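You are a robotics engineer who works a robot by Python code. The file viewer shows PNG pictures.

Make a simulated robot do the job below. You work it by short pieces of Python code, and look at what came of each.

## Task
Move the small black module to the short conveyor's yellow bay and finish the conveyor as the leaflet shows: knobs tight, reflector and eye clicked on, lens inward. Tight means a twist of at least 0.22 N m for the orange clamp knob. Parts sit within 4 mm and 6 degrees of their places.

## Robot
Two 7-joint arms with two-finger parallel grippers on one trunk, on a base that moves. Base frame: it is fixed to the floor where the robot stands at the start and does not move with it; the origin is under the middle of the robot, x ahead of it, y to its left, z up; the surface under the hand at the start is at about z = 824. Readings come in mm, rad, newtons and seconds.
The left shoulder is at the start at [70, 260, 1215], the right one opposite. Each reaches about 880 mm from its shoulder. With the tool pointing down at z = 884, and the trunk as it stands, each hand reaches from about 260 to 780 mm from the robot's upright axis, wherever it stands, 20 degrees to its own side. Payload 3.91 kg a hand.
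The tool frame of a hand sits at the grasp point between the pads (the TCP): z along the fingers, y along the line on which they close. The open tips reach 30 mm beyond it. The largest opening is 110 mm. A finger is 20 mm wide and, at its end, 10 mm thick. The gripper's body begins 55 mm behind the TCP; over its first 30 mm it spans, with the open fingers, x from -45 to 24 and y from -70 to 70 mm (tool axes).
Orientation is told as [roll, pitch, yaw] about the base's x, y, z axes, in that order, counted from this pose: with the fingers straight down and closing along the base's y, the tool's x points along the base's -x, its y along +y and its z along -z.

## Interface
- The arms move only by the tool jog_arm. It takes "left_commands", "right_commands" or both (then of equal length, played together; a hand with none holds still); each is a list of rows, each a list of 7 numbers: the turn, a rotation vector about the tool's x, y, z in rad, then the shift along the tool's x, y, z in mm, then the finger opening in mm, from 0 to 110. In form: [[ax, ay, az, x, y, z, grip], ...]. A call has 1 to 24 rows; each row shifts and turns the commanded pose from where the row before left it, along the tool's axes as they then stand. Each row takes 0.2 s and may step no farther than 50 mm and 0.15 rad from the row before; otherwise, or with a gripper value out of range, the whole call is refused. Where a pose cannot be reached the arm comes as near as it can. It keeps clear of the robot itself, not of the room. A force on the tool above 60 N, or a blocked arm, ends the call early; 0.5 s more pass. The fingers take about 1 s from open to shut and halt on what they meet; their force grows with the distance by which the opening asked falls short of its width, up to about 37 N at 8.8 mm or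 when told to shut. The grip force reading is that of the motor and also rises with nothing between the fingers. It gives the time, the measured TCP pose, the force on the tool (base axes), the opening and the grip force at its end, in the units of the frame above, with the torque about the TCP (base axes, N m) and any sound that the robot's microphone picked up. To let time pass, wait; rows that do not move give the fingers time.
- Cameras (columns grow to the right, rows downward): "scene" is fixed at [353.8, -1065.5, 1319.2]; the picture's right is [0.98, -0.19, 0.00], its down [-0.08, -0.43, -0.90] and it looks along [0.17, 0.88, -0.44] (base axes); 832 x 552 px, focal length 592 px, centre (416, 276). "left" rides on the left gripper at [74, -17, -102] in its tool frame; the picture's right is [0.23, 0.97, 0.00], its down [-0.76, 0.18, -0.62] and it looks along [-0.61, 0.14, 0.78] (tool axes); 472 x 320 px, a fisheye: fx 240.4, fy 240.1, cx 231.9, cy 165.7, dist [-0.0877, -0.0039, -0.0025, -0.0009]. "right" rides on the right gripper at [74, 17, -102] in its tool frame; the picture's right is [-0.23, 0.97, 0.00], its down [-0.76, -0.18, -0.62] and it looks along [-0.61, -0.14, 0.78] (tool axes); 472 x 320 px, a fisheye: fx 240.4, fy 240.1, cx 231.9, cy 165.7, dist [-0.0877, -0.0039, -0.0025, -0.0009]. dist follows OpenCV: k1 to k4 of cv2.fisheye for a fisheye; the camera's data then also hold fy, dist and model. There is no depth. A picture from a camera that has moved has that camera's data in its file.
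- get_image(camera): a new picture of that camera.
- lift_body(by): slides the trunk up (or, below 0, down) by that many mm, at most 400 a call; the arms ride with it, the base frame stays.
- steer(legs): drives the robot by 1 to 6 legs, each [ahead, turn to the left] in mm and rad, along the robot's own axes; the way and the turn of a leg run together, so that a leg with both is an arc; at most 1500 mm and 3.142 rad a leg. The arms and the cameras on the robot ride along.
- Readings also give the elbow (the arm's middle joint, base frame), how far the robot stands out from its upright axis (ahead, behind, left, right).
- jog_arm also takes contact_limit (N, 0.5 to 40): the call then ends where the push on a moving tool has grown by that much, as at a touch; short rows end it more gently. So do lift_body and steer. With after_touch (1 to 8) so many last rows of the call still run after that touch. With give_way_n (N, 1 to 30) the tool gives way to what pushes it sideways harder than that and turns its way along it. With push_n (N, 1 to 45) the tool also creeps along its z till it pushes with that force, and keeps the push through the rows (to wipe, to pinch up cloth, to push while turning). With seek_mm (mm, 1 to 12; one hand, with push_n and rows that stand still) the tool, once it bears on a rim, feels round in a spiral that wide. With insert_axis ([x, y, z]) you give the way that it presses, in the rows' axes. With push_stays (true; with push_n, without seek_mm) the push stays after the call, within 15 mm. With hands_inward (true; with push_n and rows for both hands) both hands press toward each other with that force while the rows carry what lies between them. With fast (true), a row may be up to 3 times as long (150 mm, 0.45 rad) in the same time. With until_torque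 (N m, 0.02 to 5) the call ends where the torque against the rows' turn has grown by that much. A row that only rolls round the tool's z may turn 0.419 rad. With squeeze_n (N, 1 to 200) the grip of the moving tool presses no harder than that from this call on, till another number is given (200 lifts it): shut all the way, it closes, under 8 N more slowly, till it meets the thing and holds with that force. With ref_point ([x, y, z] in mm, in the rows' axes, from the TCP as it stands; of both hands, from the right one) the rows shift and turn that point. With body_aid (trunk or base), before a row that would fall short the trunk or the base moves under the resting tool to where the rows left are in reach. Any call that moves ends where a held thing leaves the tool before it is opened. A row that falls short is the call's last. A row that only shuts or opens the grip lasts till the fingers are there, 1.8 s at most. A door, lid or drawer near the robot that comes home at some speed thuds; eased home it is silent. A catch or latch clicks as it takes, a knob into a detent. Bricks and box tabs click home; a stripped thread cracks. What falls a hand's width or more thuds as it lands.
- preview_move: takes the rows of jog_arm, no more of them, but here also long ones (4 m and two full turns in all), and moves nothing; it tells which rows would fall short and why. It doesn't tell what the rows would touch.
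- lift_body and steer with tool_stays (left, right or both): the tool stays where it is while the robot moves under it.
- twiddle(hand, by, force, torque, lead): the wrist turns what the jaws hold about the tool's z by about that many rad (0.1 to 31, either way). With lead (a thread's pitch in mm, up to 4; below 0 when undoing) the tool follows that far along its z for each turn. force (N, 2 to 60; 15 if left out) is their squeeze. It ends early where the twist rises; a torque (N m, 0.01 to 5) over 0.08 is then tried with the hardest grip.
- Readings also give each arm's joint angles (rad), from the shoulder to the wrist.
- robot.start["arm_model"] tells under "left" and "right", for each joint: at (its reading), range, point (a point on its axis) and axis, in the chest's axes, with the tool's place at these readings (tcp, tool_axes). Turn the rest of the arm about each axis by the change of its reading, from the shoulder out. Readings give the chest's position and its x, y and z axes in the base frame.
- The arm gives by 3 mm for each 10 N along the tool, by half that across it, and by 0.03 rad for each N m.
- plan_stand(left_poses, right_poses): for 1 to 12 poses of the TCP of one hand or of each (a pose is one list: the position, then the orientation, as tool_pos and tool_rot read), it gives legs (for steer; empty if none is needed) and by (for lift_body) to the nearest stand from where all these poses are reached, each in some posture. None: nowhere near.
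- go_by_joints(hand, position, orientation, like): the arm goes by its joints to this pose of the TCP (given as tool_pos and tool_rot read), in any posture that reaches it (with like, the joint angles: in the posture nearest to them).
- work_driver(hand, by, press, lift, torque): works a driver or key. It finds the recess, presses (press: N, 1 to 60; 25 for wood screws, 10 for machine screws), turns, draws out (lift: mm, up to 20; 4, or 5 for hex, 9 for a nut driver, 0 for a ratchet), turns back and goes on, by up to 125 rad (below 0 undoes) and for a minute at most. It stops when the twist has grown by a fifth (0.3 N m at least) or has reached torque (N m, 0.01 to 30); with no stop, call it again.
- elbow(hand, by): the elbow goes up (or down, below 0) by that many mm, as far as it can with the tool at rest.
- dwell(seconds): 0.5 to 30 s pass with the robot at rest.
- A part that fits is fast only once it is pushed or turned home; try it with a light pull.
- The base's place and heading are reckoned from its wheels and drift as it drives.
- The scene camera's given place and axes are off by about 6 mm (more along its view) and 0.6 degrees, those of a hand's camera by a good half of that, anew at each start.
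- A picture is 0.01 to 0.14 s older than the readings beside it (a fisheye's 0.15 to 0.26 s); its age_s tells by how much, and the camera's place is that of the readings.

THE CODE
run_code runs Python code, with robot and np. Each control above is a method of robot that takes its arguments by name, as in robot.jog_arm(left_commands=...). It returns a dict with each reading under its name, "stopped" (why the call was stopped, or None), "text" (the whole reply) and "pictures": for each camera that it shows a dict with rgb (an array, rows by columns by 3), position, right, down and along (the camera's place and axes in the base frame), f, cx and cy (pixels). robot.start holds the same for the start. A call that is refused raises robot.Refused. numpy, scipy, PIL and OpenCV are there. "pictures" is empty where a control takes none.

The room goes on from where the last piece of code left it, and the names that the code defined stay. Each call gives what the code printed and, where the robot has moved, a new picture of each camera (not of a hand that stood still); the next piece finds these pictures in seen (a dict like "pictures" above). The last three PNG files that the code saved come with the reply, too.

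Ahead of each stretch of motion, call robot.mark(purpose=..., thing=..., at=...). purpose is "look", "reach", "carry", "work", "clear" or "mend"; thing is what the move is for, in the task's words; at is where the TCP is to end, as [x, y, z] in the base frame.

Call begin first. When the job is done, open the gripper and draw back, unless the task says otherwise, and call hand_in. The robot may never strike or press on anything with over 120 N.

Request:
begin()

```text
The code runs in /workdir/runs/start0.
time_s: 0.0
left_tool_pos: [289.7, 125.4, 1213.6]
left_tool_rot: [-0.003, 0.0, 0.0]
left_force: [-0.5, -0.2, -1.0]
left_ft_torque: [-0.02, -0.02, 0.0]
left_gripper_width: 109.8
left_grip_force: 0.2
left_joint angles: [2.461, 0.419, -1.494, 2.391, -1.145, 0.846, -2.51]
left_elbow: [293.7, 386.7, 1494.2]
right_tool_pos: [348.4, -171.1, 1128.3]
right_tool_rot: [0.001, 0.001, 0.0]
right_force: [-0.1, -0.1, -0.1]
right_ft_torque: [0.01, 0.02, 0.04]
right_gripper_width: 109.9
right_grip_force: 0.0
right_joint angles: [2.077, 0.504, -1.412, 2.45, -1.459, 0.586, -2.697]
right_elbow: [369.9, -415.7, 1386.9]
trunk travel left (down, up): [-725.0, 215.0]
robot x, y, heading: [-3.1, -0.2, 0.002]
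stands out: [452.0, 284.0, 454.0, 486.0]
chest position: [0.9, -1.4, 1214.7]
chest axes: [[1.0, 0.0, -0.0001], [0.0, 1.0, 0.0], [0.0001, 0.0, 1.0]]
at 0 s; pictures: scene, right, left
```

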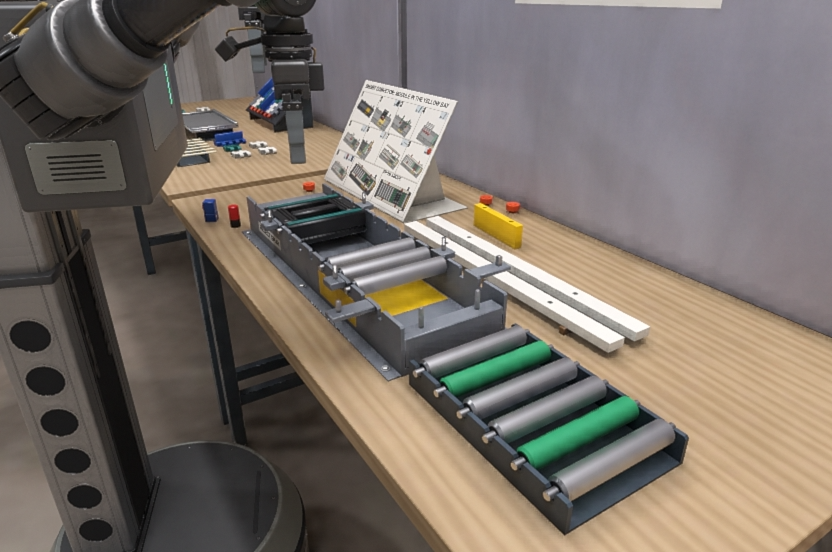

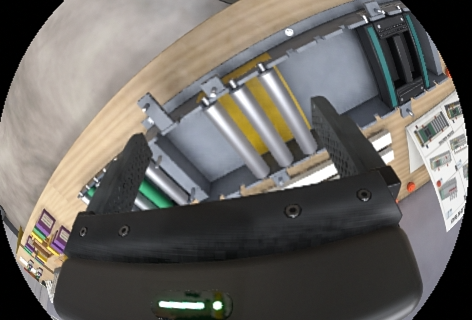

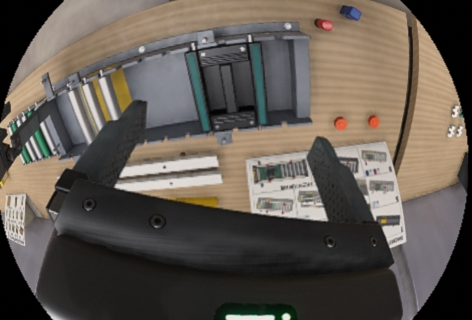

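```python
import numpy as np, cv2
from PIL import Image
print(robot.start.keys())
for k,v in robot.start['pictures'].items():
    print(k,{a:(b if a!='rgb' else b.shape) for a,b in v.items()})
def save(img,name,box=None,s=1):
    if box is not None:
        x0,y0,x1,y1=box; img=img[y0:y1,x0:x1]
    img=cv2.resize(img,None,fx=s,fy=s,interpolation=cv2.INTER_CUBIC)
    Image.fromarray(img).save(name)
P=robot.start['pictures']
save(P['scene']['rgb'],'a.png',(310,65,480,235),6)
save(P['scene']['rgb'],'b.png',(180,160,560,400),3)
save(P['left']['rgb'],'c.png',None,3)
print(robot.start['arm_model'])
```

```text
dict_keys(['stopped', 'text', 'time_s', 'left_tool_pos', 'left_tool_rot', 'left_force', 'left_ft_torque', 'left_gripper_width', 'left_grip_force', 'left_joint angles', 'left_elbow', 'right_tool_pos', 'right_tool_rot', 'right_force', 'right_ft_torque', 'right_gripper_width', 'right_grip_force', 'right_joint angles', 'right_elbow', 'trunk travel left (down, up)', 'robot x, y, heading', 'stands out', 'chest position', 'chest axes', 'pictures', 'arm_model'])
scene {'position': array([  353.8, -1065.5,  1319.2]), 'right': array([ 0.9817, -0.1904,  0.    ]), 'down': array([-0.083 , -0.4277, -0.9001]), 'along': array([ 0.1714,  0.8836, -0.4357]), 'f': 592.5, 'cx': 416.0, 'cy': 276.0, 'age_s': 0.037, 'rgb': (552, 832, 3)}
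right {'position': array([ 272.4, -155.6, 1231.7]), 'right': array([0.2286, 0.9735, 0.004 ]), 'down': array([ 0.7608, -0.1812,  0.6232]), 'along': array([ 0.6074, -0.1394, -0.782 ]), 'f': 240.4, 'cx': 231.9, 'cy': 165.7, 'fy': 240.1, 'dist': array([-0.0877, -0.0039, -0.0025, -0.0009]), 'model': 'fisheye', 'age_s': 0.244, 'rgb': (320, 472, 3)}
left {'position': array([ 217.2,  108.9, 1316.3]), 'right': array([-2.260e-01,  9.741e-01,  3.000e-04]), 'down': array([0.7611, 0.1764, 0.6241]), 'along': array([ 0.6079,  0.1414, -0.7813]), 'f': 240.4, 'cx': 231.9, 'cy': 165.7, 'fy': 240.1, 'dist': array([-0.0877, -0.0039, -0.0025, -0.0009]), 'model': 'fisheye', 'age_s': 0.239, 'rgb': (320, 472, 3)}
{'left': {'at': [2.46091, 0.41818, -1.49453, 2.3918, -1.14529, 0.84666, -2.51013], 'range': [[-1.15192, 2.96706], [-0.40143, 2.56563], [-2.56563, 2.56563], [0.03491, 2.51327], [-1.46608, 1.46608], [-2.00713, 2.00713], [-3.00197, 3.00197]], 'point': [[69.8, 187.8, 0.1], [69.8, 260.2, 0.1], [135.1, 306.3, 80.7], [293.5, 385.6, 280.1], [243.3, 160.4, 240.1], [290.2, 126.1, 188.7], [290.2, 126.0, 133.7]], 'axis': [[0.0, -1.0, 0.0], [-0.7772, 0.0, 0.6292], [-0.575, -0.4061, -0.7103], [0.7945, -0.0697, -0.6033], [-0.5349, 0.3901, -0.7495], [0.5899, 0.8075, -0.0007], [-0.0001, 0.001, 1.0]], 'slides': [False, False, False, False, False, False, False], 'tcp': [290.2, 125.9, -1.3], 'tool_axes': [[-1.0, -0.0005, -0.0001], [-0.0005, 1.0, -0.001], [0.0001, -0.001, -1.0]]}, 'right': {'at': [2.07607, 0.50475, -1.4118, 2.44974, -1.45997, 0.58643, -2.69688], 'range': [[-1.15192, 2.96706], [-0.40143, 2.56563], [-2.56563, 2.56563], [0.03491, 2.51327], [-1.46608, 1.46608], [-2.00713, 2.00713], [-3.00197, 3.00197]], 'point': [[69.8, -187.8, 0.1], [69.8, -260.1, 0.1], [156.8, -315.0, 48.2], [370.2, -416.3, 171.9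], [307.1, -190.9, 168.1], [346.0, -172.3, 103.6], [346.0, -172.2, 48.6]], 'axis': [[0.0, -1.0, 0.0], [0.4842, 0.0, -0.875], [0.7658, -0.4836, 0.4238], [-0.545, -0.1385, 0.8269], [0.7513, 0.3571, 0.555], [-0.4301, 0.9028, 0.0015], [0.0011, 0.0022, -1.0]], 'slides': [False, False, False, False, False, False, False], 'tcp': [346.2, -171.9, -86.4], 'tool_axes': [[-1.0, 0.0001, -0.0011], [0.0001, 1.0, 0.0022], [0.0011, 0.0022, -1.0]]}}
at 0 s; pictures: a.png, b.png, c.png
```

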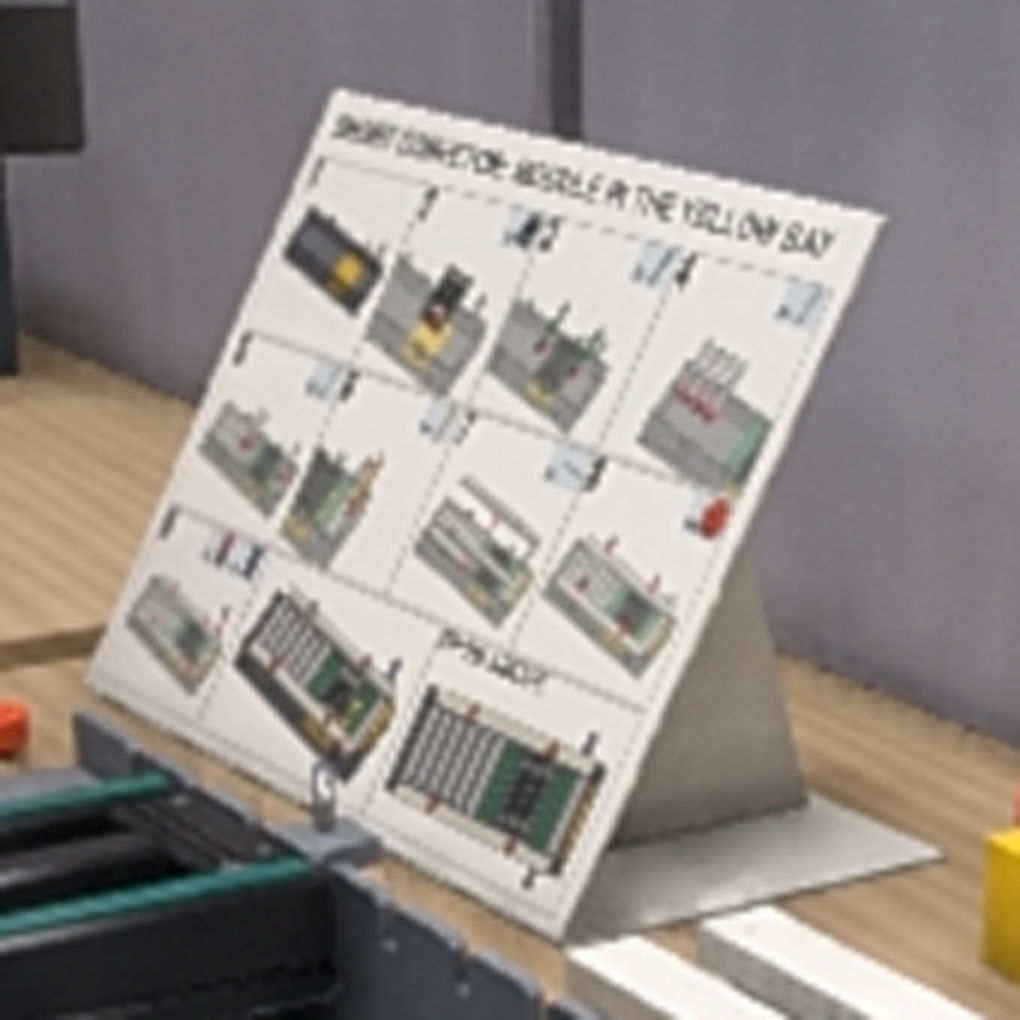

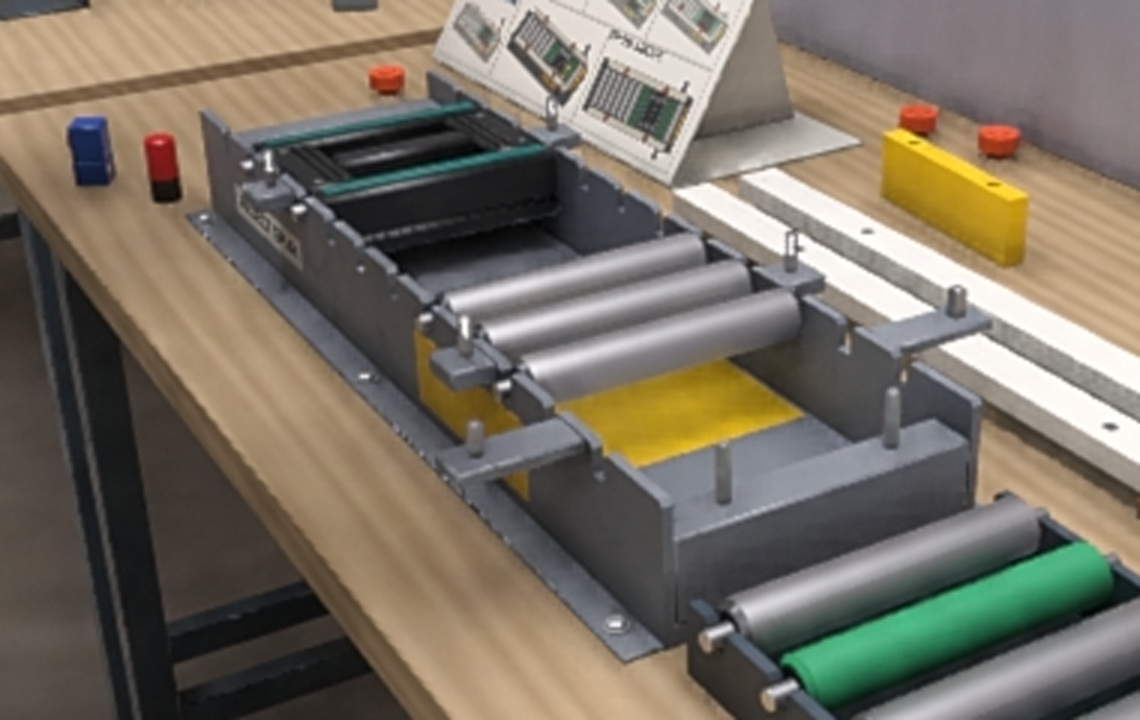

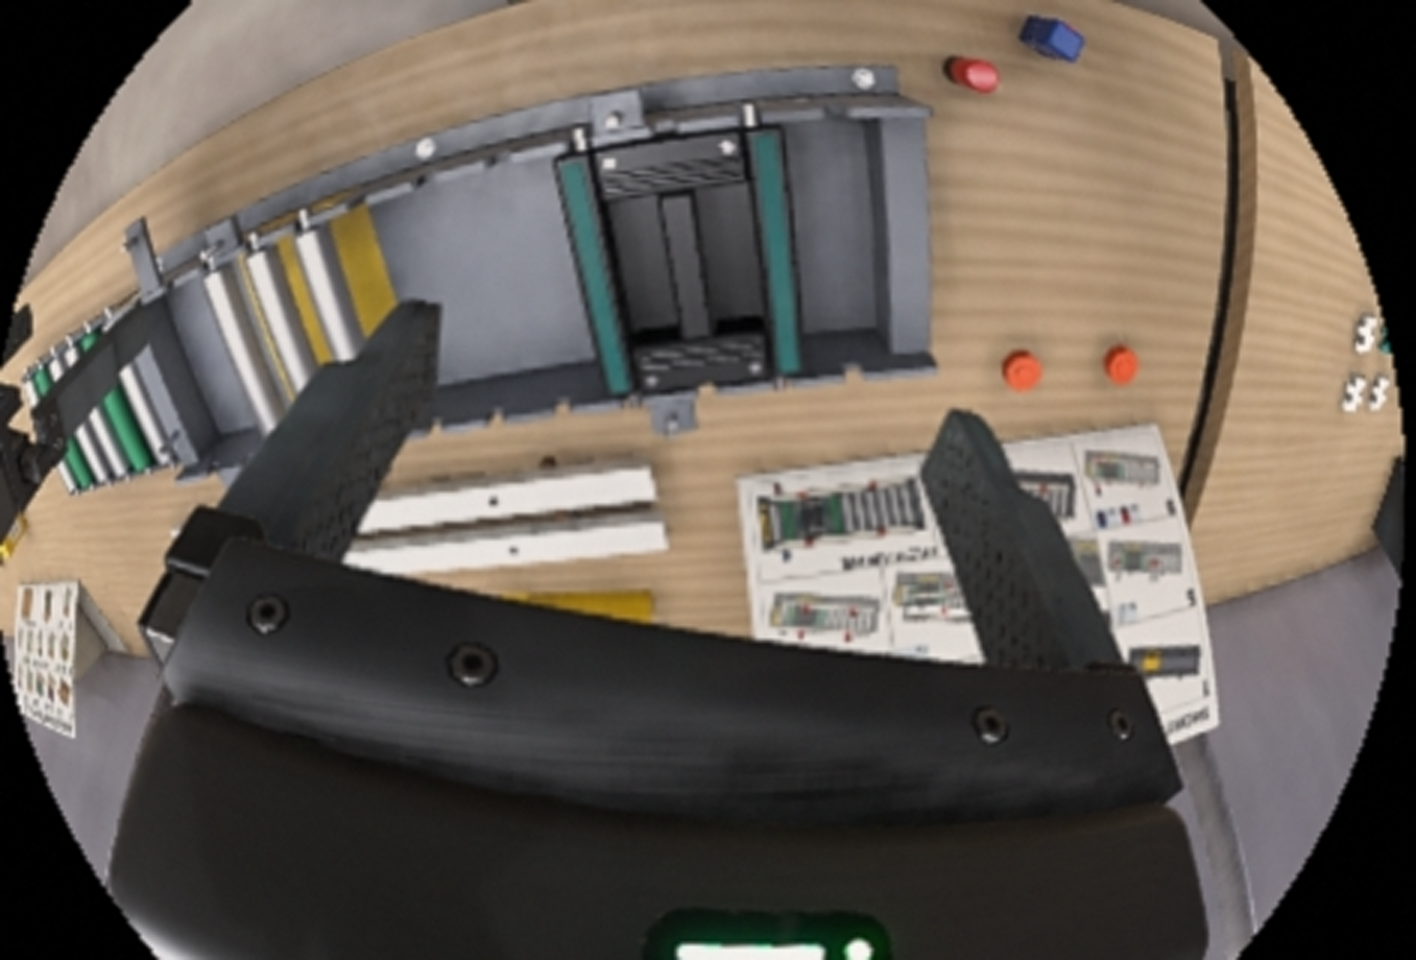

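```python
from scipy.spatial.transform import Rotation as Rot
def ray(c,u,v):
    if c.get('model')=='fisheye':
        xd=(u-c['cx'])/c['f']; yd=(v-c['cy'])/c['fy']
        td=np.hypot(xd,yd); th=td; k=c['dist']
        for _ in range(20):
            f=th*(1+k[0]*th**2+k[1]*th**4+k[2]*th**6+k[3]*th**8)-td
            df=1+3*k[0]*th**2+5*k[1]*th**4+7*k[2]*th**6+9*k[3]*th**8
            th-=f/df
        s=np.sin(th)/max(td,1e-9)
        d=np.array([xd*s,yd*s,np.cos(th)])
    else:
        d=np.array([(u-c['cx'])/c['f'],(v-c['cy'])/c['f'],1.]); d/=np.linalg.norm(d)
    return d[0]*np.array(c['right'])+d[1]*np.array(c['down'])+d[2]*np.array(c['along'])
def proj(c,p):
    p=np.asarray(p,float); q=p-c['position']
    x=q@np.array(c['right']); y=q@np.array(c['down']); z=q@np.array(c['along'])
    if c.get('model')=='fisheye':
        r=np.hypot(x,y); th=np.arctan2(r,z); k=c['dist']
        td=th*(1+k[0]*th**2+k[1]*th**4+k[2]*th**6+k[3]*th**8)
        s=td/np.maximum(r,1e-9)
        return np.stack([c['cx']+c['f']*x*s,c['cy']+c['fy']*y*s],-1)
    return np.stack([c['cx']+c['f']*x/z,c['cy']+c['f']*y/z],-1)
def onz(c,u,v,z):
    d=ray(c,u,v); t=(z-c['position'][2])/d[2]; return c['position']+t*d
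def tri(obs):
    A=np.zeros((3,3)); b=np.zeros(3)
    for c,u,v in obs:
        d=ray(c,u,v); M=np.eye(3)-np.outer(d,d); A+=M; b+=M@c['position']
    p=np.linalg.solve(A,b)
    return p,[np.round(proj(c,p)-[u,v],1) for c,u,v in obs]
def avg(cam,n=8):
    cs=[robot.get_image(camera=cam) for _ in range(n)]
    cs=[c['pictures'][cam] if 'pictures' in c else c for c in cs]
    c=dict(cs[-1]); c['rgb']=np.mean([x['rgb'].astype(float) for x in cs],0).round().astype(np.uint8)
    return c
def plane(c,o,ex,ey,w,h,s):
    # rectified view of a plane: o origin (top-left), ex, ey unit axes, size w,h in mm, s px per mm
    X,Y=np.meshgrid((np.arange(int(w*s))+.5)/s,(np.arange(int(h*s))+.5)/s)
    Pp=np.asarray(o)+X[...,None]*np.asarray(ex)+Y[...,None]*np.asarray(ey)
    uv=proj(c,Pp).astype(np.float32)
    return cv2.remap(c['rgb'],uv[...,0],uv[...,1],cv2.INTER_CUBIC)
S0=avg('scene',10); L0=avg('left',10); R0=avg('right',10)
print(np.std(S0['rgb'].astype(float)-P['scene']['rgb']))
src=np.float32([[366.5,80],[457.5,101],[404,221.5],[324.5,179]])-0.5
dst=np.float32([[0,0],[1400,0],[1400,1000],[0,1000]])
H=cv2.getPerspectiveTransform(src,dst)
Image.fromarray(cv2.warpPerspective(S0['rgb'],H,(1400,1000),flags=cv2.INTER_LANCZOS4)).save('a.png')
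save(L0['rgb'][::-1,::-1],'b.png',(50,60,240,190),7)
save(R0['rgb'],'c.png',None,3)
for n,(u,v) in dict(TL=(366.5,80),TR=(457.5,101),BR=(404,221.5),BL=(324.5,179)).items(): print(n,onz(S0,u,v,824))
print(tri([(S0,404,221),(L0,246,159)]),tri([(S0,324,179),(L0,385,141)]))
```

```text
0.8531839284798287
TL [ 773.23921946 2671.47564437  824.        ]
TR [1125.47468255 1840.10816497  824.        ]
BR [577.12322408 234.98816261 824.        ]
BL [411.13367501 622.75056053 824.        ]
(array([573.41801255, 228.56449639, 825.6800188 ]), [array([-1.1,  0.9]), array([-0.1,  1.3])]) (array([408.36126662, 613.21470601, 826.40365036]), [array([-0.3,  0.2]), array([-0.1,  0.4])])
at 0 s; pictures: a.png, b.png, c.png
```

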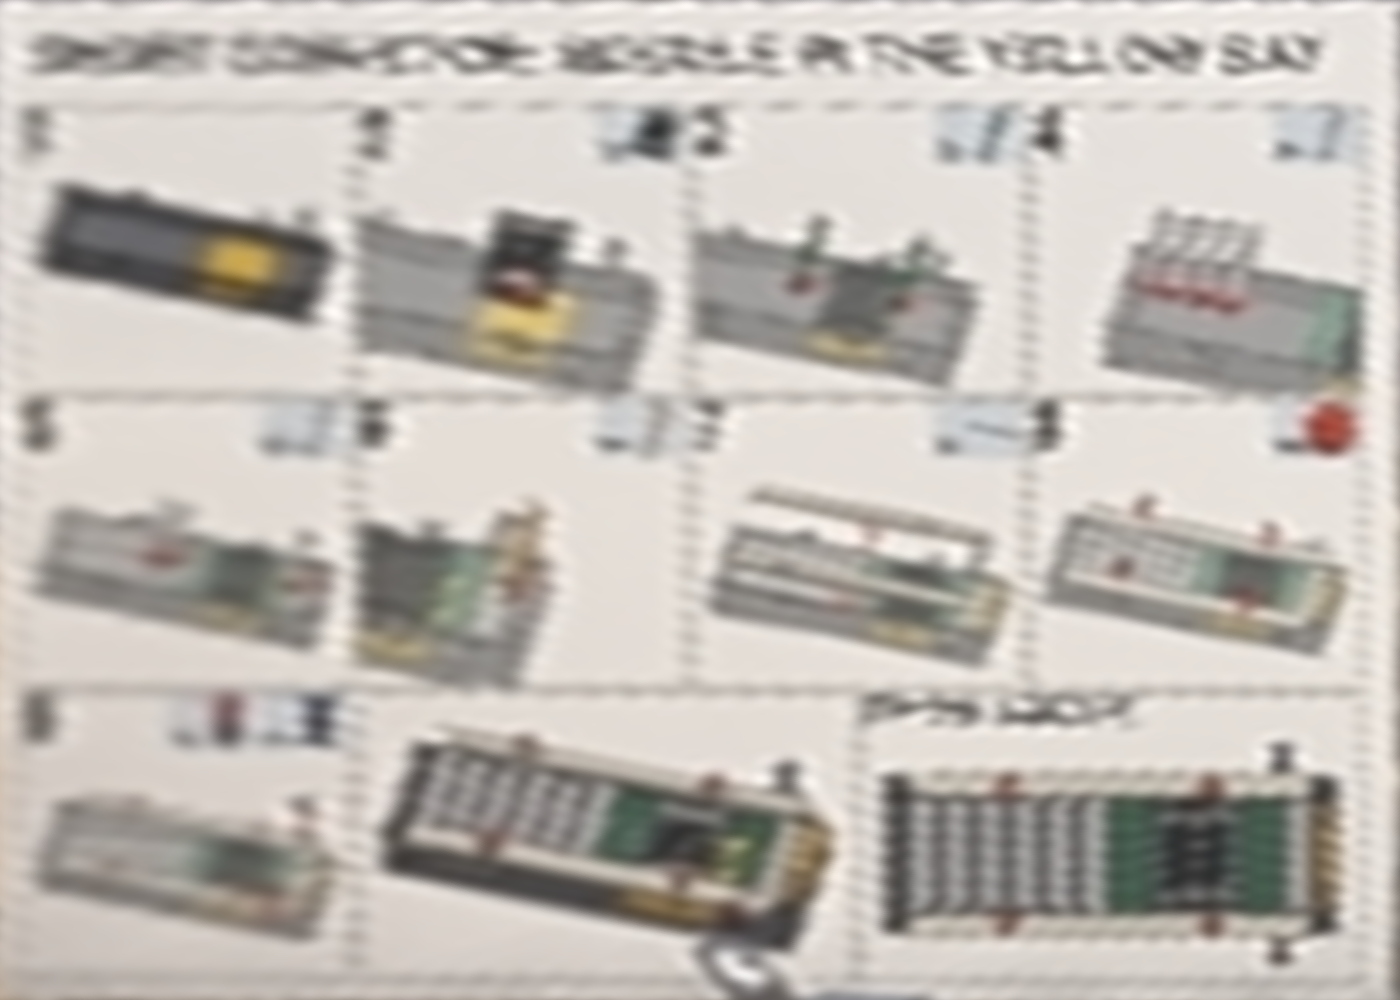

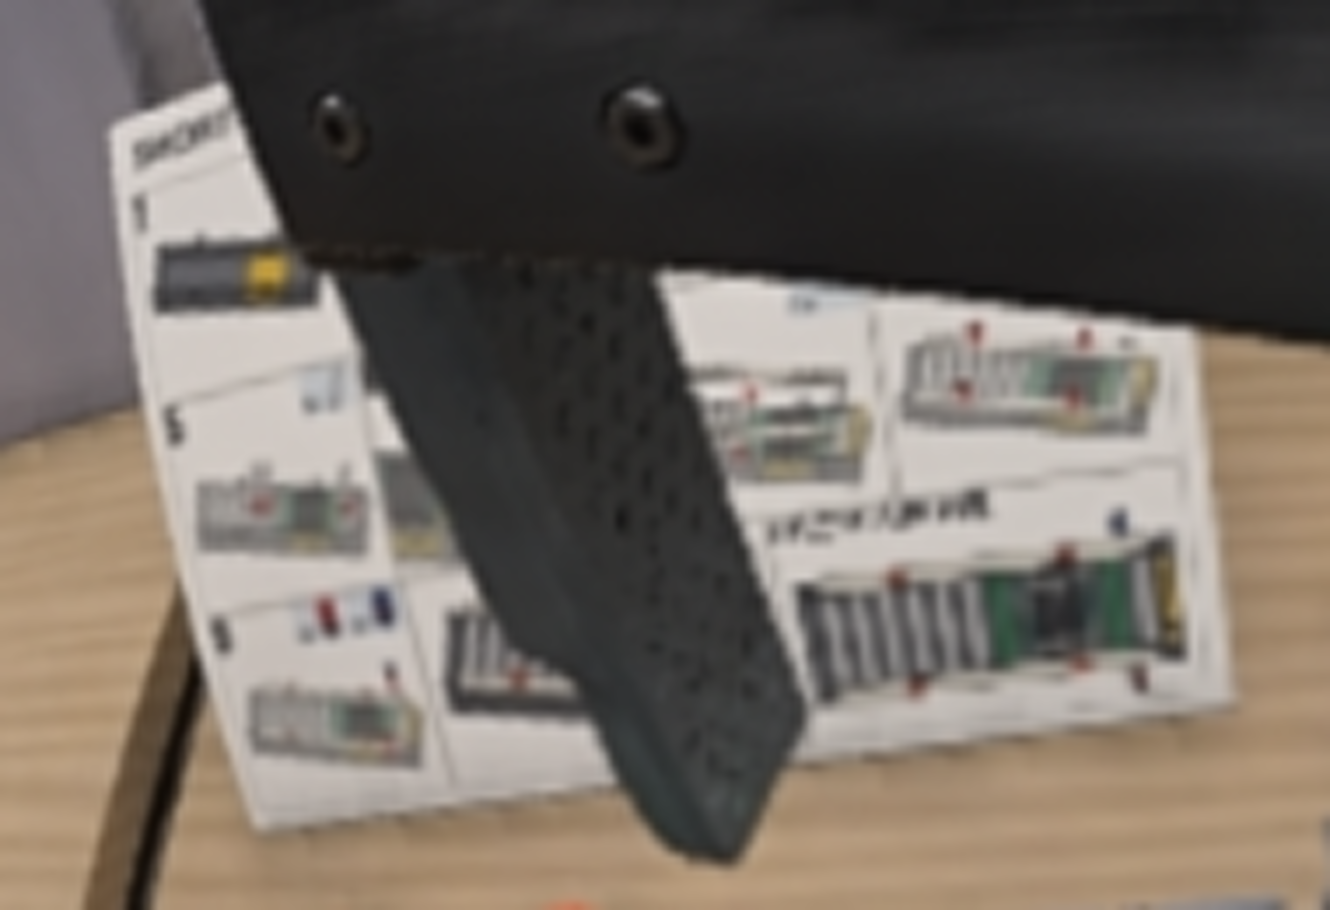

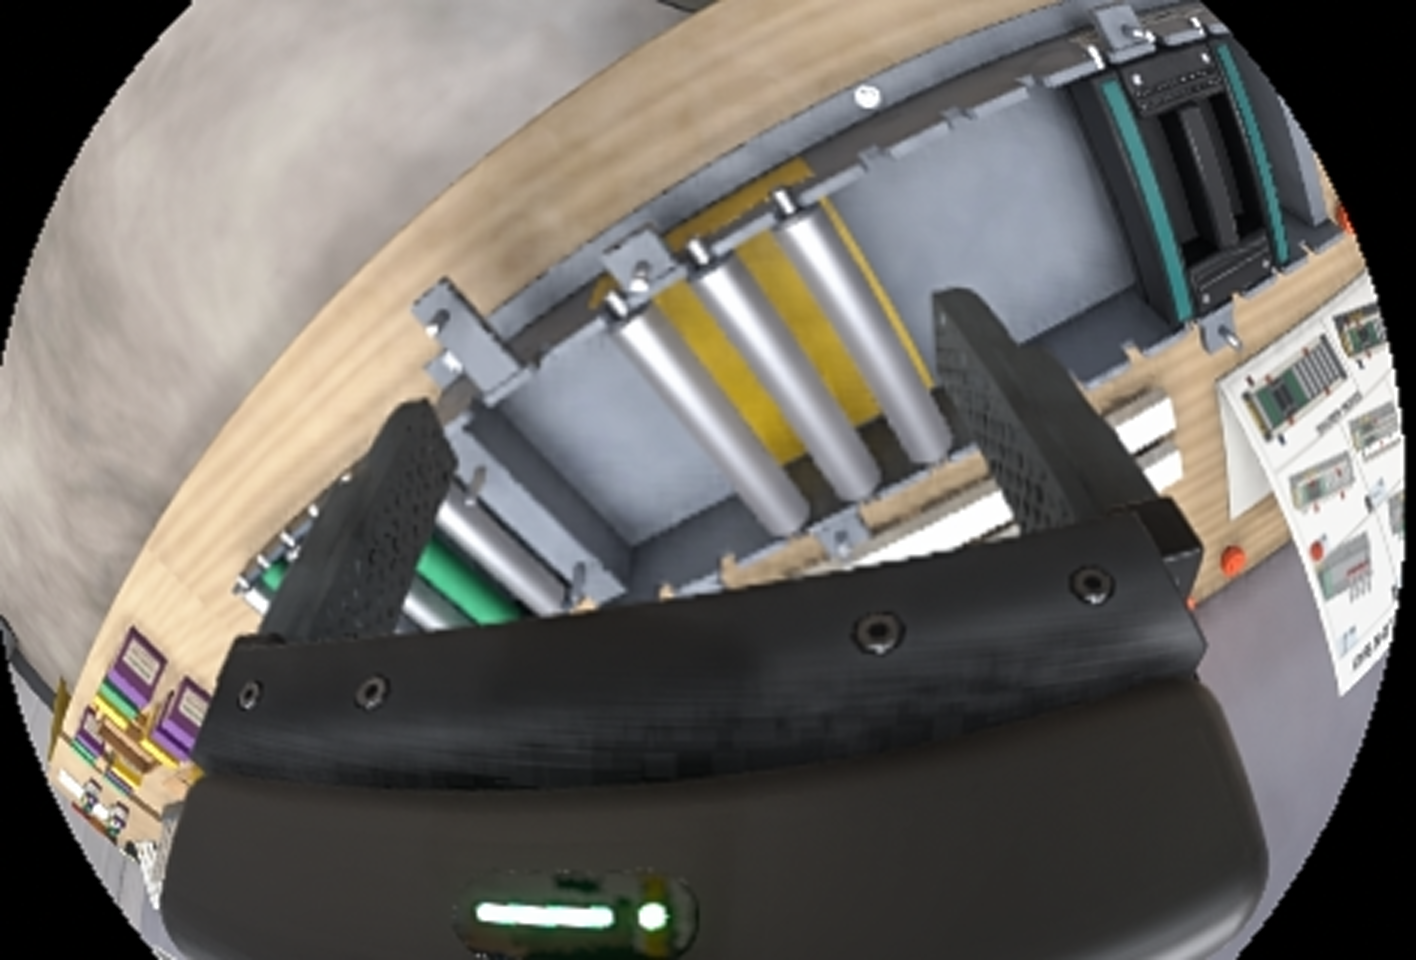

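```python
def top(c,z,x0,x1,y0,y1,s,grid=50,name=None):
    # image: up = +x, left = +y
    im=plane(c,[x1,y1,z],[0,-1,0],[-1,0,0],y1-y0,x1-x0,s).copy()
    if grid:
        for x in np.arange(np.ceil(x0/grid)*grid,x1,grid):
            r=int((x1-x)*s); cv2.line(im,(0,r),(12,r),(255,0,0),1); cv2.putText(im,str(int(x)),(14,r+4),0,0.4,(255,0,0),1)
            for y in np.arange(np.ceil(y0/grid)*grid,y1,grid):
                cv2.drawMarker(im,(int((y1-y)*s),r),(255,0,0),cv2.MARKER_CROSS,5,1)
        for y in np.arange(np.ceil(y0/grid)*grid,y1,grid):
            q=int((y1-y)*s); cv2.line(im,(q,0),(q,12),(255,0,0),1); cv2.putText(im,str(int(y)),(q-12,24),0,0.4,(255,0,0),1)
    if name: Image.fromarray(im).save(name)
    return im
top(S0,824,150,900,-600,650,1.2,name='a.png')
top(L0,895,150,700,-400,550,1.6,name='b.png')
top(R0,895,150,700,-400,550,1.6,name='c.png');
```

```text
at 0 s; pictures: a.png, b.png, c.png
```

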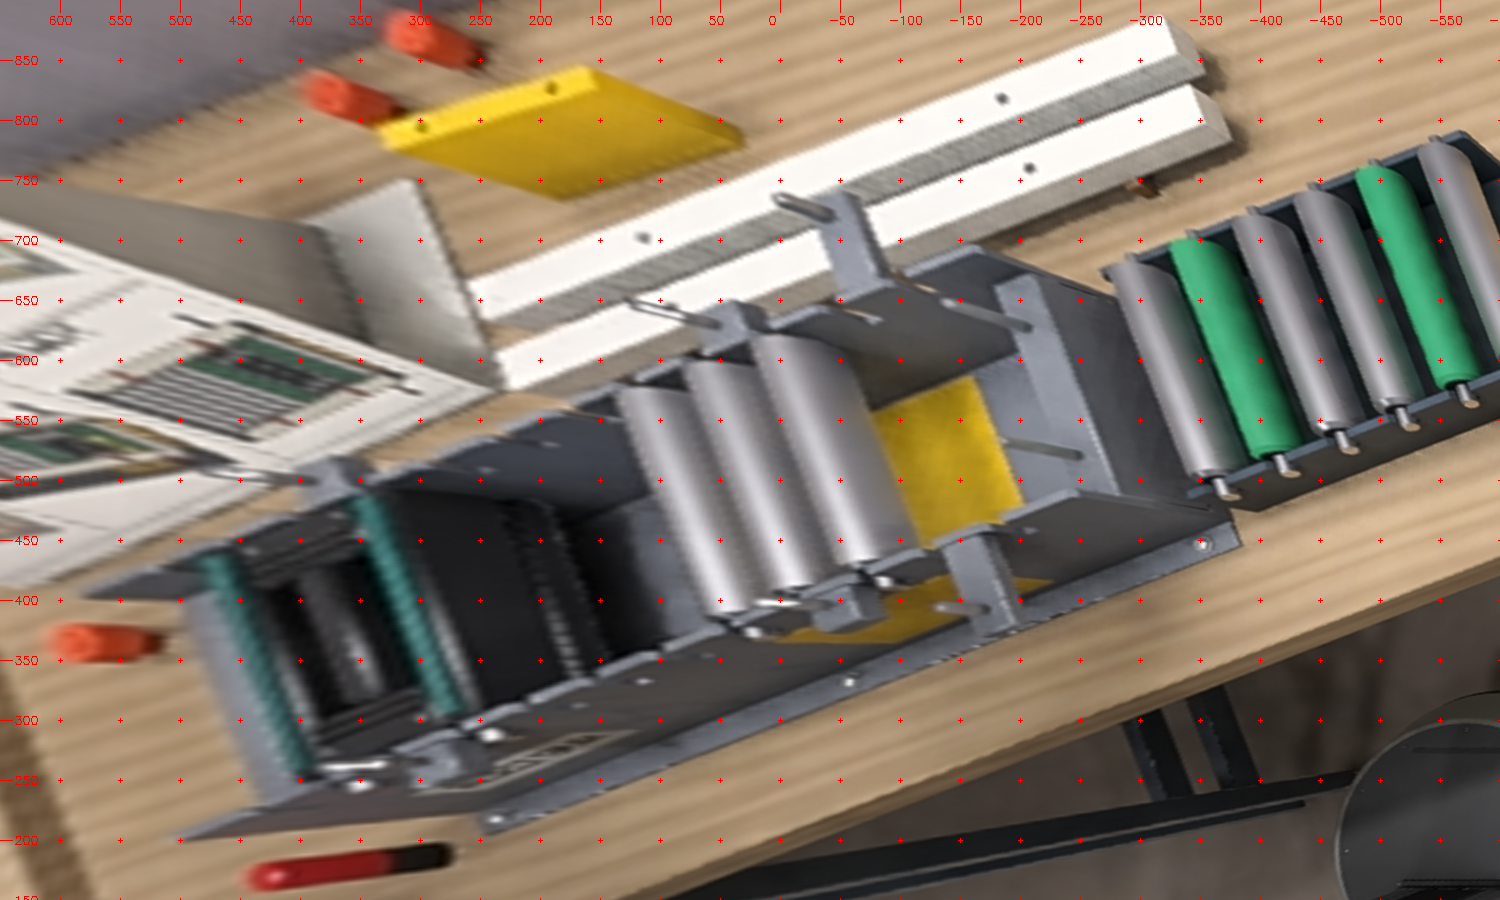

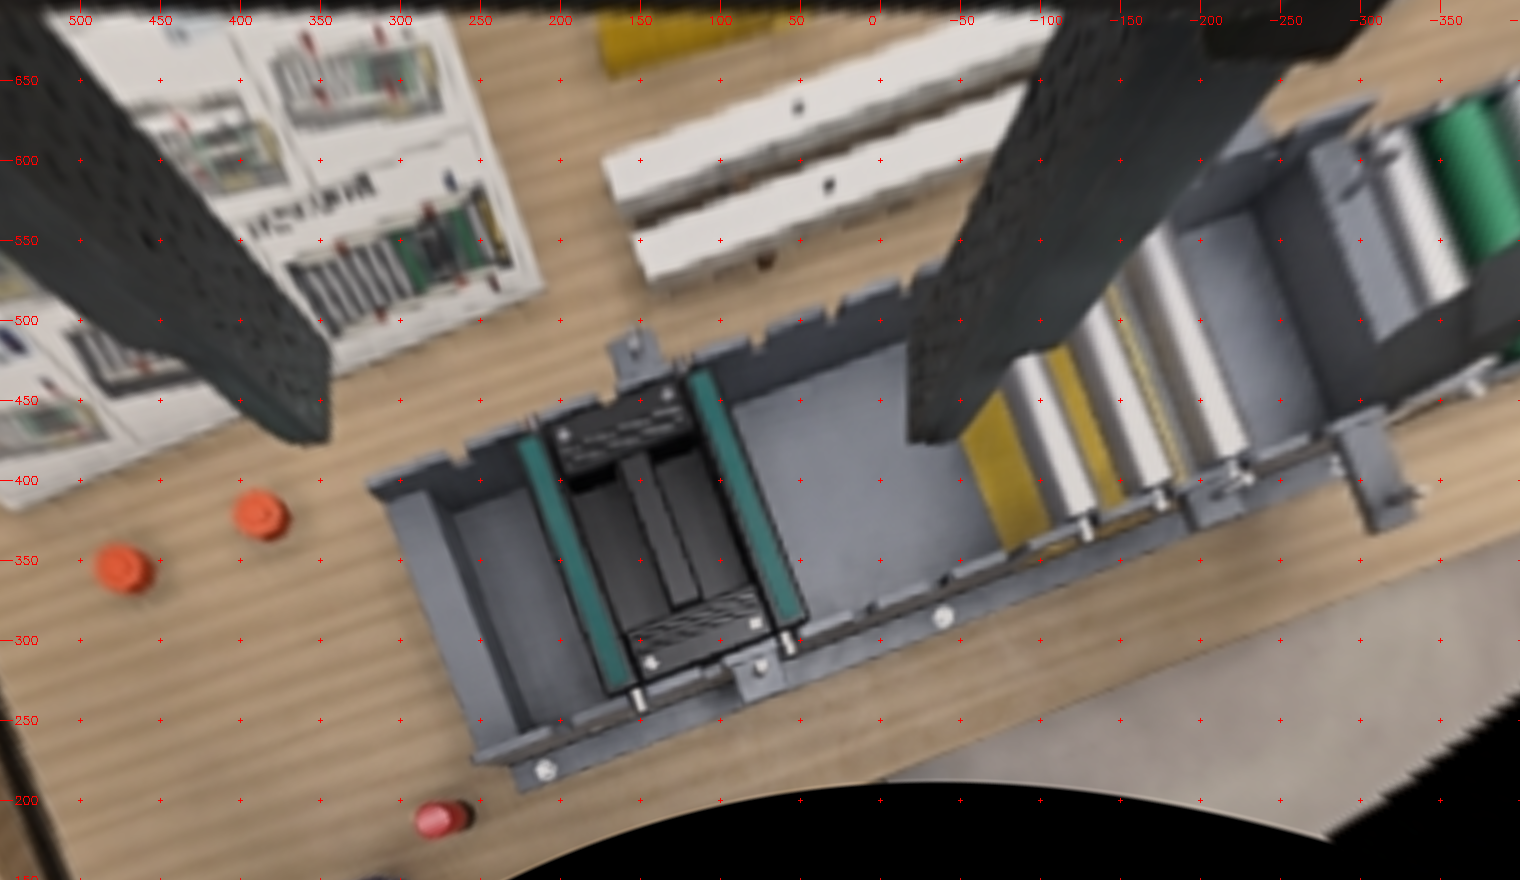

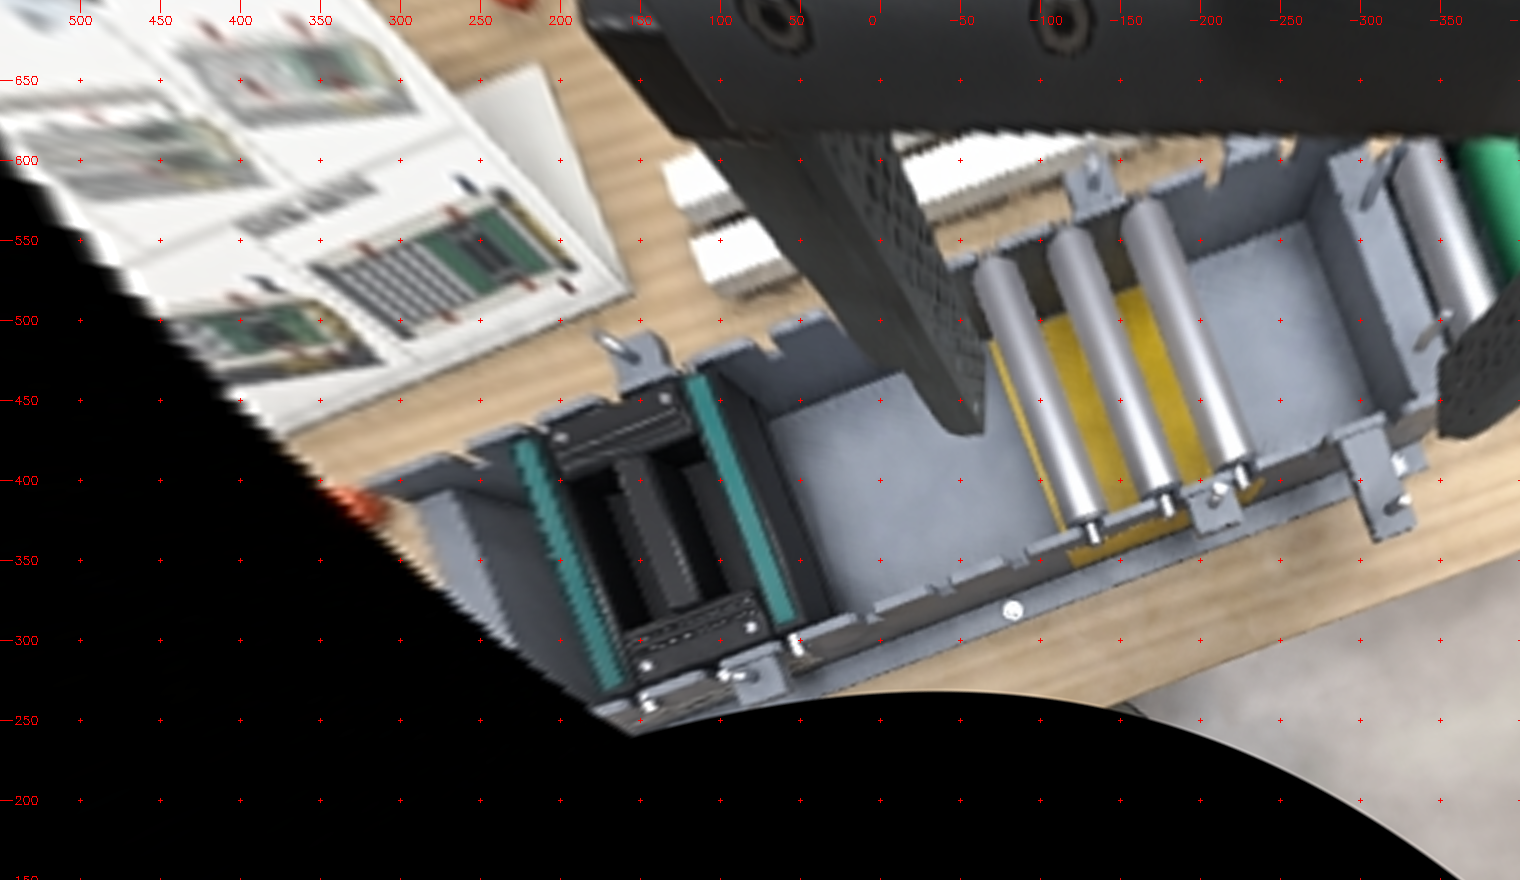

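```python
AM=robot.start['arm_model']
def fk(hand,q,full=False):
    m=AM[hand]; R=np.eye(3); t=np.zeros(3); pts=[];axs=[]
    for i in range(7):
        a=np.array(m['axis'][i]); a=a/np.linalg.norm(a); p=np.array(m['point'][i])
        pts.append(R@p+t); axs.append(R@a)
        Ri=Rot.from_rotvec(a*(q[i]-m['at'][i])).as_matrix()
        t=R@(p-Ri@p)+t; R=R@Ri
    tcp=R@np.array(m['tcp'])+t; Rt=R@np.array(m['tool_axes']).T
    return (tcp,Rt,np.array(pts),np.array(axs)) if full else (tcp,Rt)
for h in ('left','right'):
    tcp,Rt,pts,axs=fk(h,AM[h]['at'],True)
    print(h,np.linalg.norm(pts[3]-pts[1]),np.linalg.norm(pts[5]-pts[3]),np.linalg.norm(tcp-pts[5]))
print('TL',tri([(S0,366.5,80),(L0,406.5,241.5)]))
print('TR',tri([(S0,457.5,101),(R0,446.5,232)]))
print('leg',onz(S0,241,443,0), 'leg top',onz(S0,205,240,800))
print('table edge',onz(S0,170,202,824),onz(S0,300,368,824),onz(S0,448,551,824))
for n,o in dict(knobA=[(S0,309,185),(L0,340.5,123)],refl=[(S0,233.5,206.5),(L0,328,25.5)],eye=[(S0,209,200),(L0,355,14)],
   studNL=[(S0,269.3,210.5),(L0,204.5,40),(R0,379,11)],knobC=[(S0,486,197),(R0,411,186.5)]).items(): print(n,tri(o))
for n,(u,v,z) in dict(knobC=(486,197,846),knobD=(512.5,204,846),stop0=(484.5,207.5,885),stop1=(511,221.5,885)).items(): print(n,onz(S0,u,v,z))
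save(S0['rgb'],'a.png',(0,0,416,552),2)
save(S0['rgb'],'b.png',(380,170,700,380),4)
save(S0['rgb'],'c.png',(190,170,340,260),9)
```

```text
left 379.6930997529452 275.1455978204994 190.00010526312875
right 379.6759671087966 254.53198227334812 190.0005263150605
TL (array([ 548.84542822,  678.60160812, 1087.06424392]), [array([-0.2,  0.4]), array([-0.1,  0.4])])
TR (array([ 710.97859107,  281.67524902, 1087.1983959 ]), [array([-0.3,  1.1]), array([0.2, 0.8])])
leg [ 82.17593457 502.24567643   0.        ] leg top [117.83869064 266.38441357 800.        ]
table edge [  7.88309417 490.90257746 824.        ] [ 324.81271056 -330.21042635  824.        ] [ 461.66126848 -673.96325952  824.        ]
knobA (array([372.00734137, 391.30008196, 882.83268872]), [array([ 3.1, -1.8]), array([ 0.4, -4. ])])
refl (array([186.55455889, 292.85665082, 867.41792504]), [array([-0.6,  0. ]), array([-0.1,  0.5])])
eye (array([128.52517151, 341.60518071, 870.91492477]), [array([ 0., -0.]), array([-0., -0.])])
studNL (array([279.04818093,  74.46202583, 923.35833695]), [array([-0.8,  2. ]), array([-2. , -0.1]), array([3.3, 1.5])])
knobC (array([797.59411362, 309.54450592, 841.16535435]), [array([-1.3,  2.1]), array([0.5, 1.8])])
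knobC [801.16017207 310.73846729 846.        ]
knobD [848.8299222  246.21363404 846.        ]
stop0 [739.36636232 127.28095726 885.        ]
stop1 [767.73847682  32.48556951 885.        ]
at 0 s; pictures: a.png, b.png, c.png
```

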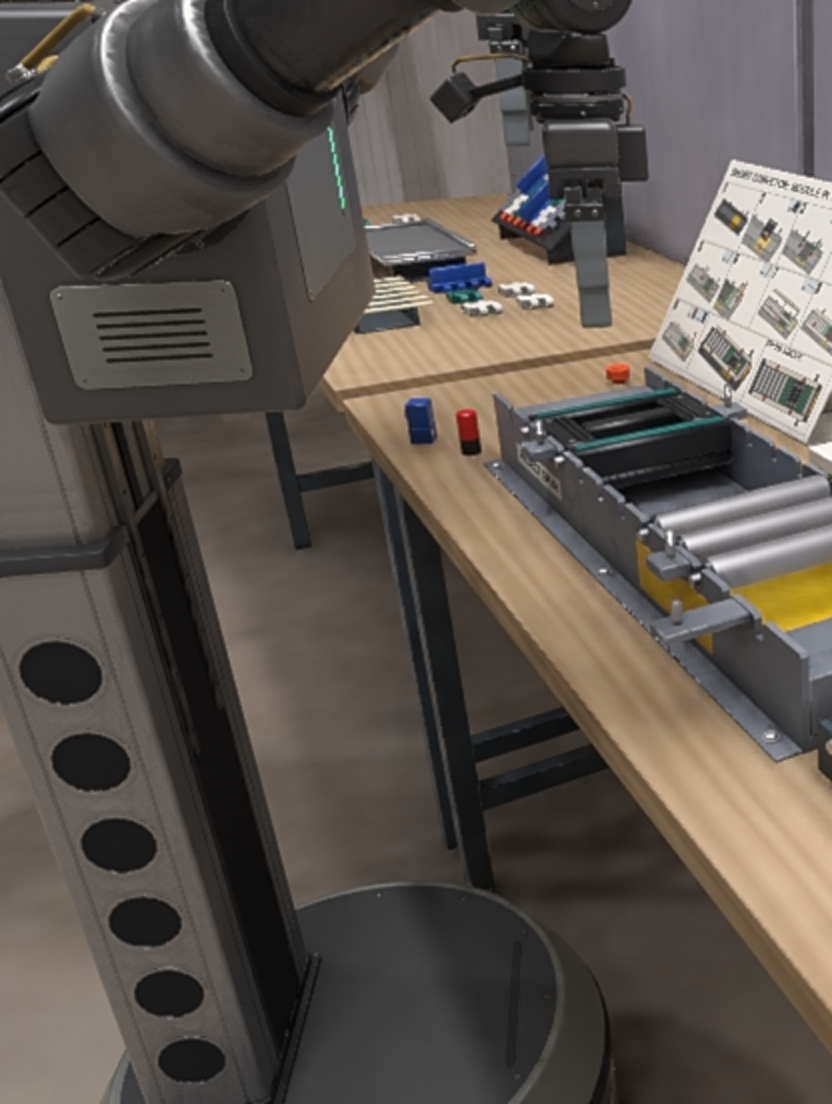

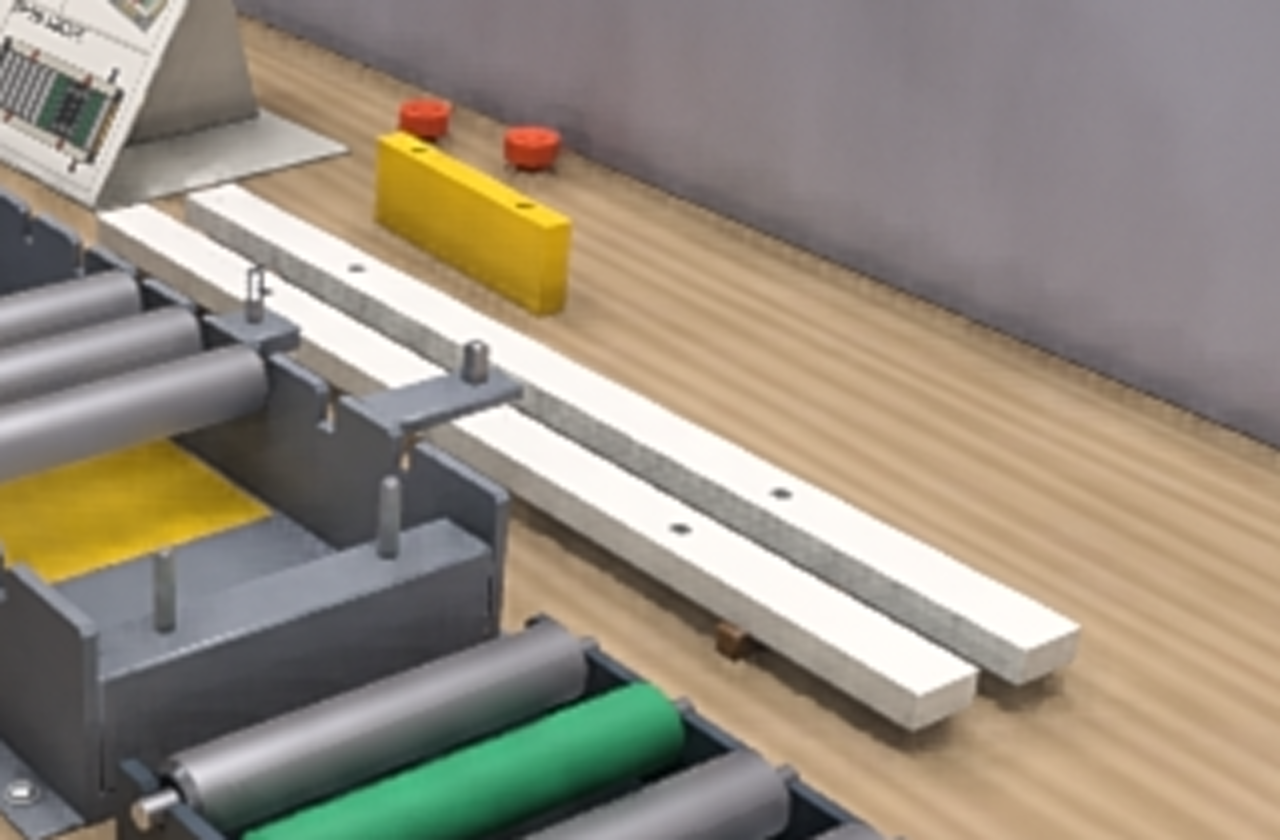

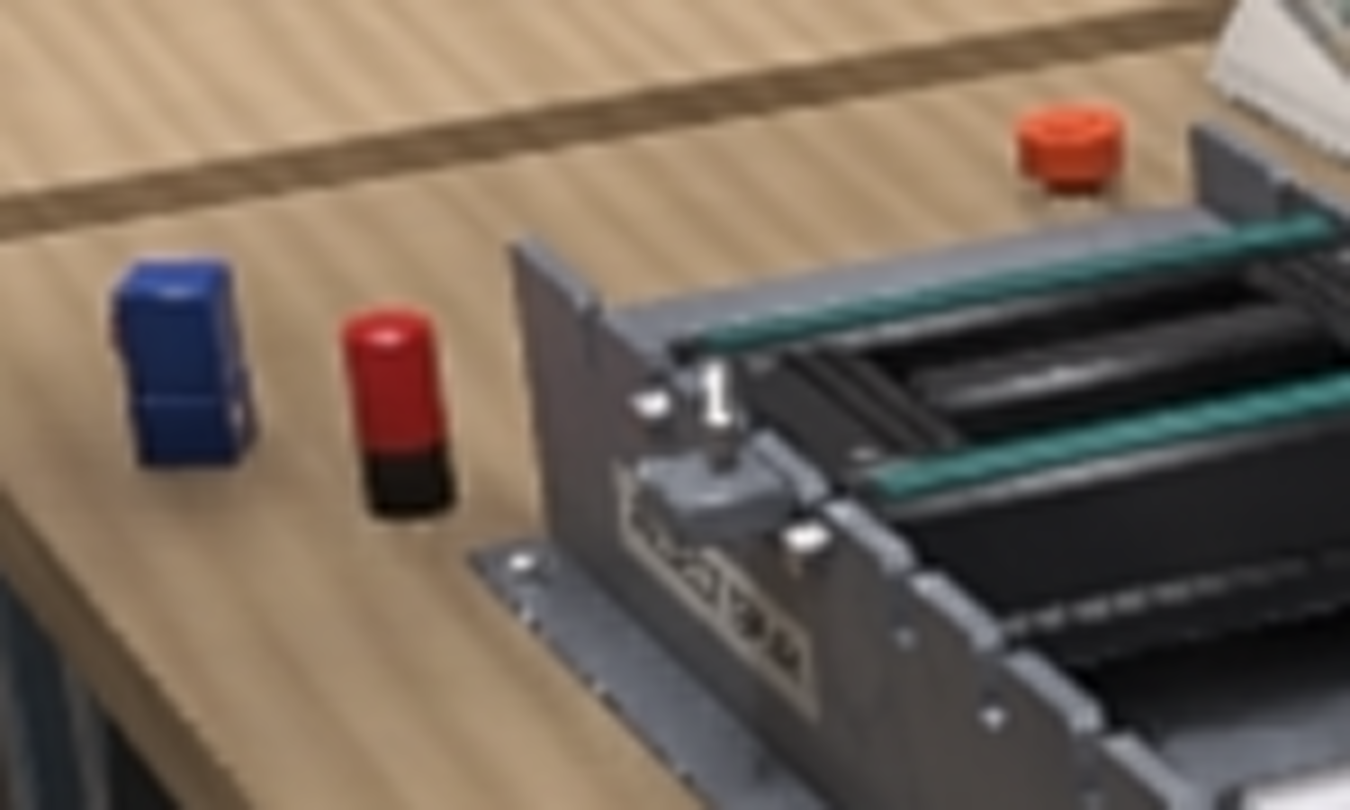

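```python
R0m=np.diag([-1.,1,-1])
def rpy2R(r): return Rot.from_euler('xyz',r).as_matrix()@R0m
def R2rpy(R): return Rot.from_matrix(R@R0m).as_euler('xyz')
TH=np.radians(19.3)
def uv2xy(u,v,z=0): return np.array([u*np.sin(TH)+v*np.cos(TH),-u*np.cos(TH)+v*np.sin(TH),z])
def xy2uv(p): return np.array([p[0]*np.sin(TH)-p[1]*np.cos(TH),p[0]*np.cos(TH)+p[1]*np.sin(TH),p[2]])
def topc(c,z,u0,u1,v0,v1,s,grid=50,name=None):
    im=plane(c,uv2xy(u0,v1,z),uv2xy(1,0),uv2xy(0,-1),u1-u0,v1-v0,s).copy()
    if grid:
        for v in np.arange(np.ceil(v0/grid)*grid,v1,grid):
            r=int((v1-v)*s); cv2.putText(im,str(int(v)),(2,r+4),0,0.4,(255,0,0),1)
            for u in np.arange(np.ceil(u0/grid)*grid,u1,grid):
                cv2.drawMarker(im,(int((u-u0)*s),r),(255,0,0),cv2.MARKER_CROSS,5,1)
        for u in np.arange(np.ceil(u0/grid)*grid,u1,grid):
            q=int((u-u0)*s); cv2.putText(im,str(int(u)),(q-12,12),0,0.4,(255,0,0),1)
    if name: Image.fromarray(im).save(name)
    return im
topc(S0,895,-350,850,150,900,1.25,name='a.png')
topc(S0,855,-350,850,150,900,1.25,name='b.png')
a=topc(L0,895,-200,550,220,560,2); b=topc(R0,895,-200,550,220,560,2); Image.fromarray(np.vstack([a,b])).save('c.png')
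def ps(u,v,z,yaw=0): return list(uv2xy(u,v,z))+[0,0,TH+yaw]
def PS(**k):
    r=robot.plan_stand(**k); print({a:b for a,b in r.items() if a not in('pictures',)})
PS(right_poses=[ps(u,390,910) for u in(-112,38,238,438)]+[ps(810,400,880),ps(810,400,980)])
PS(left_poses=[ps(48,883,860),ps(-28,857,860),ps(173,737,890),ps(-371,510,860),ps(13,288,950),ps(313,493,950)])
PS(left_poses=[ps(-280,234,880),ps(-215,273,880),ps(415,250,950),ps(415,530,950)])
for z in (250,300,350): print(z,[np.round(onz(S0,u,v,z)) for u,v in[(138,548),(160,478),(148,455),(200,443),(280,500)]])
print([np.round(onz(S0,u,v,1050)) for u,v in[(25,210),(150,204),(183,152)]])
```

```text
{'stopped': None, 'text': 'legs: [[0.0, -0.785], [106.1, 0.0], [0.0, 1.309]]\nby: 100.0', 'legs': [[0.0, -0.785], [106.1, 0.0], [0.0, 1.309]], 'by': 100.0}
{'stopped': None, 'text': 'legs: [[0.0, -0.464], [167.7, 0.0], [0.0, -0.059]]\nby: 200.0', 'legs': [[0.0, -0.464], [167.7, 0.0], [0.0, -0.059]], 'by': 200.0}
{'stopped': None, 'text': 'legs: [[0.0, -1.326], [309.2, 0.0], [0.0, 1.326]]\nby: 0.0', 'legs': [[0.0, -1.326], [309.2, 0.0], [0.0, 1.326]], 'by': 0.0}
250 [array([-58., -87., 250.]), array([-51., 115., 250.]), array([-96., 204., 250.]), array([ 28., 226., 250.]), array([236., -11., 250.])]
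300 [array([ -39., -133.,  300.]), array([-32.,  60., 300.]), array([-75., 145., 300.]), array([ 44., 165., 300.]), array([242., -60., 300.])]
350 [array([ -20., -179.,  350.]), array([-13.,   5., 350.]), array([-54.,  86., 350.]), array([ 59., 105., 350.]), array([ 247., -109.,  350.])]
[array([ -21., -217., 1050.]), array([ 140., -223., 1050.]), array([ 139.,   75., 1050.])]
at 0 s; pictures: scene, a.png, b.png, c.png
```

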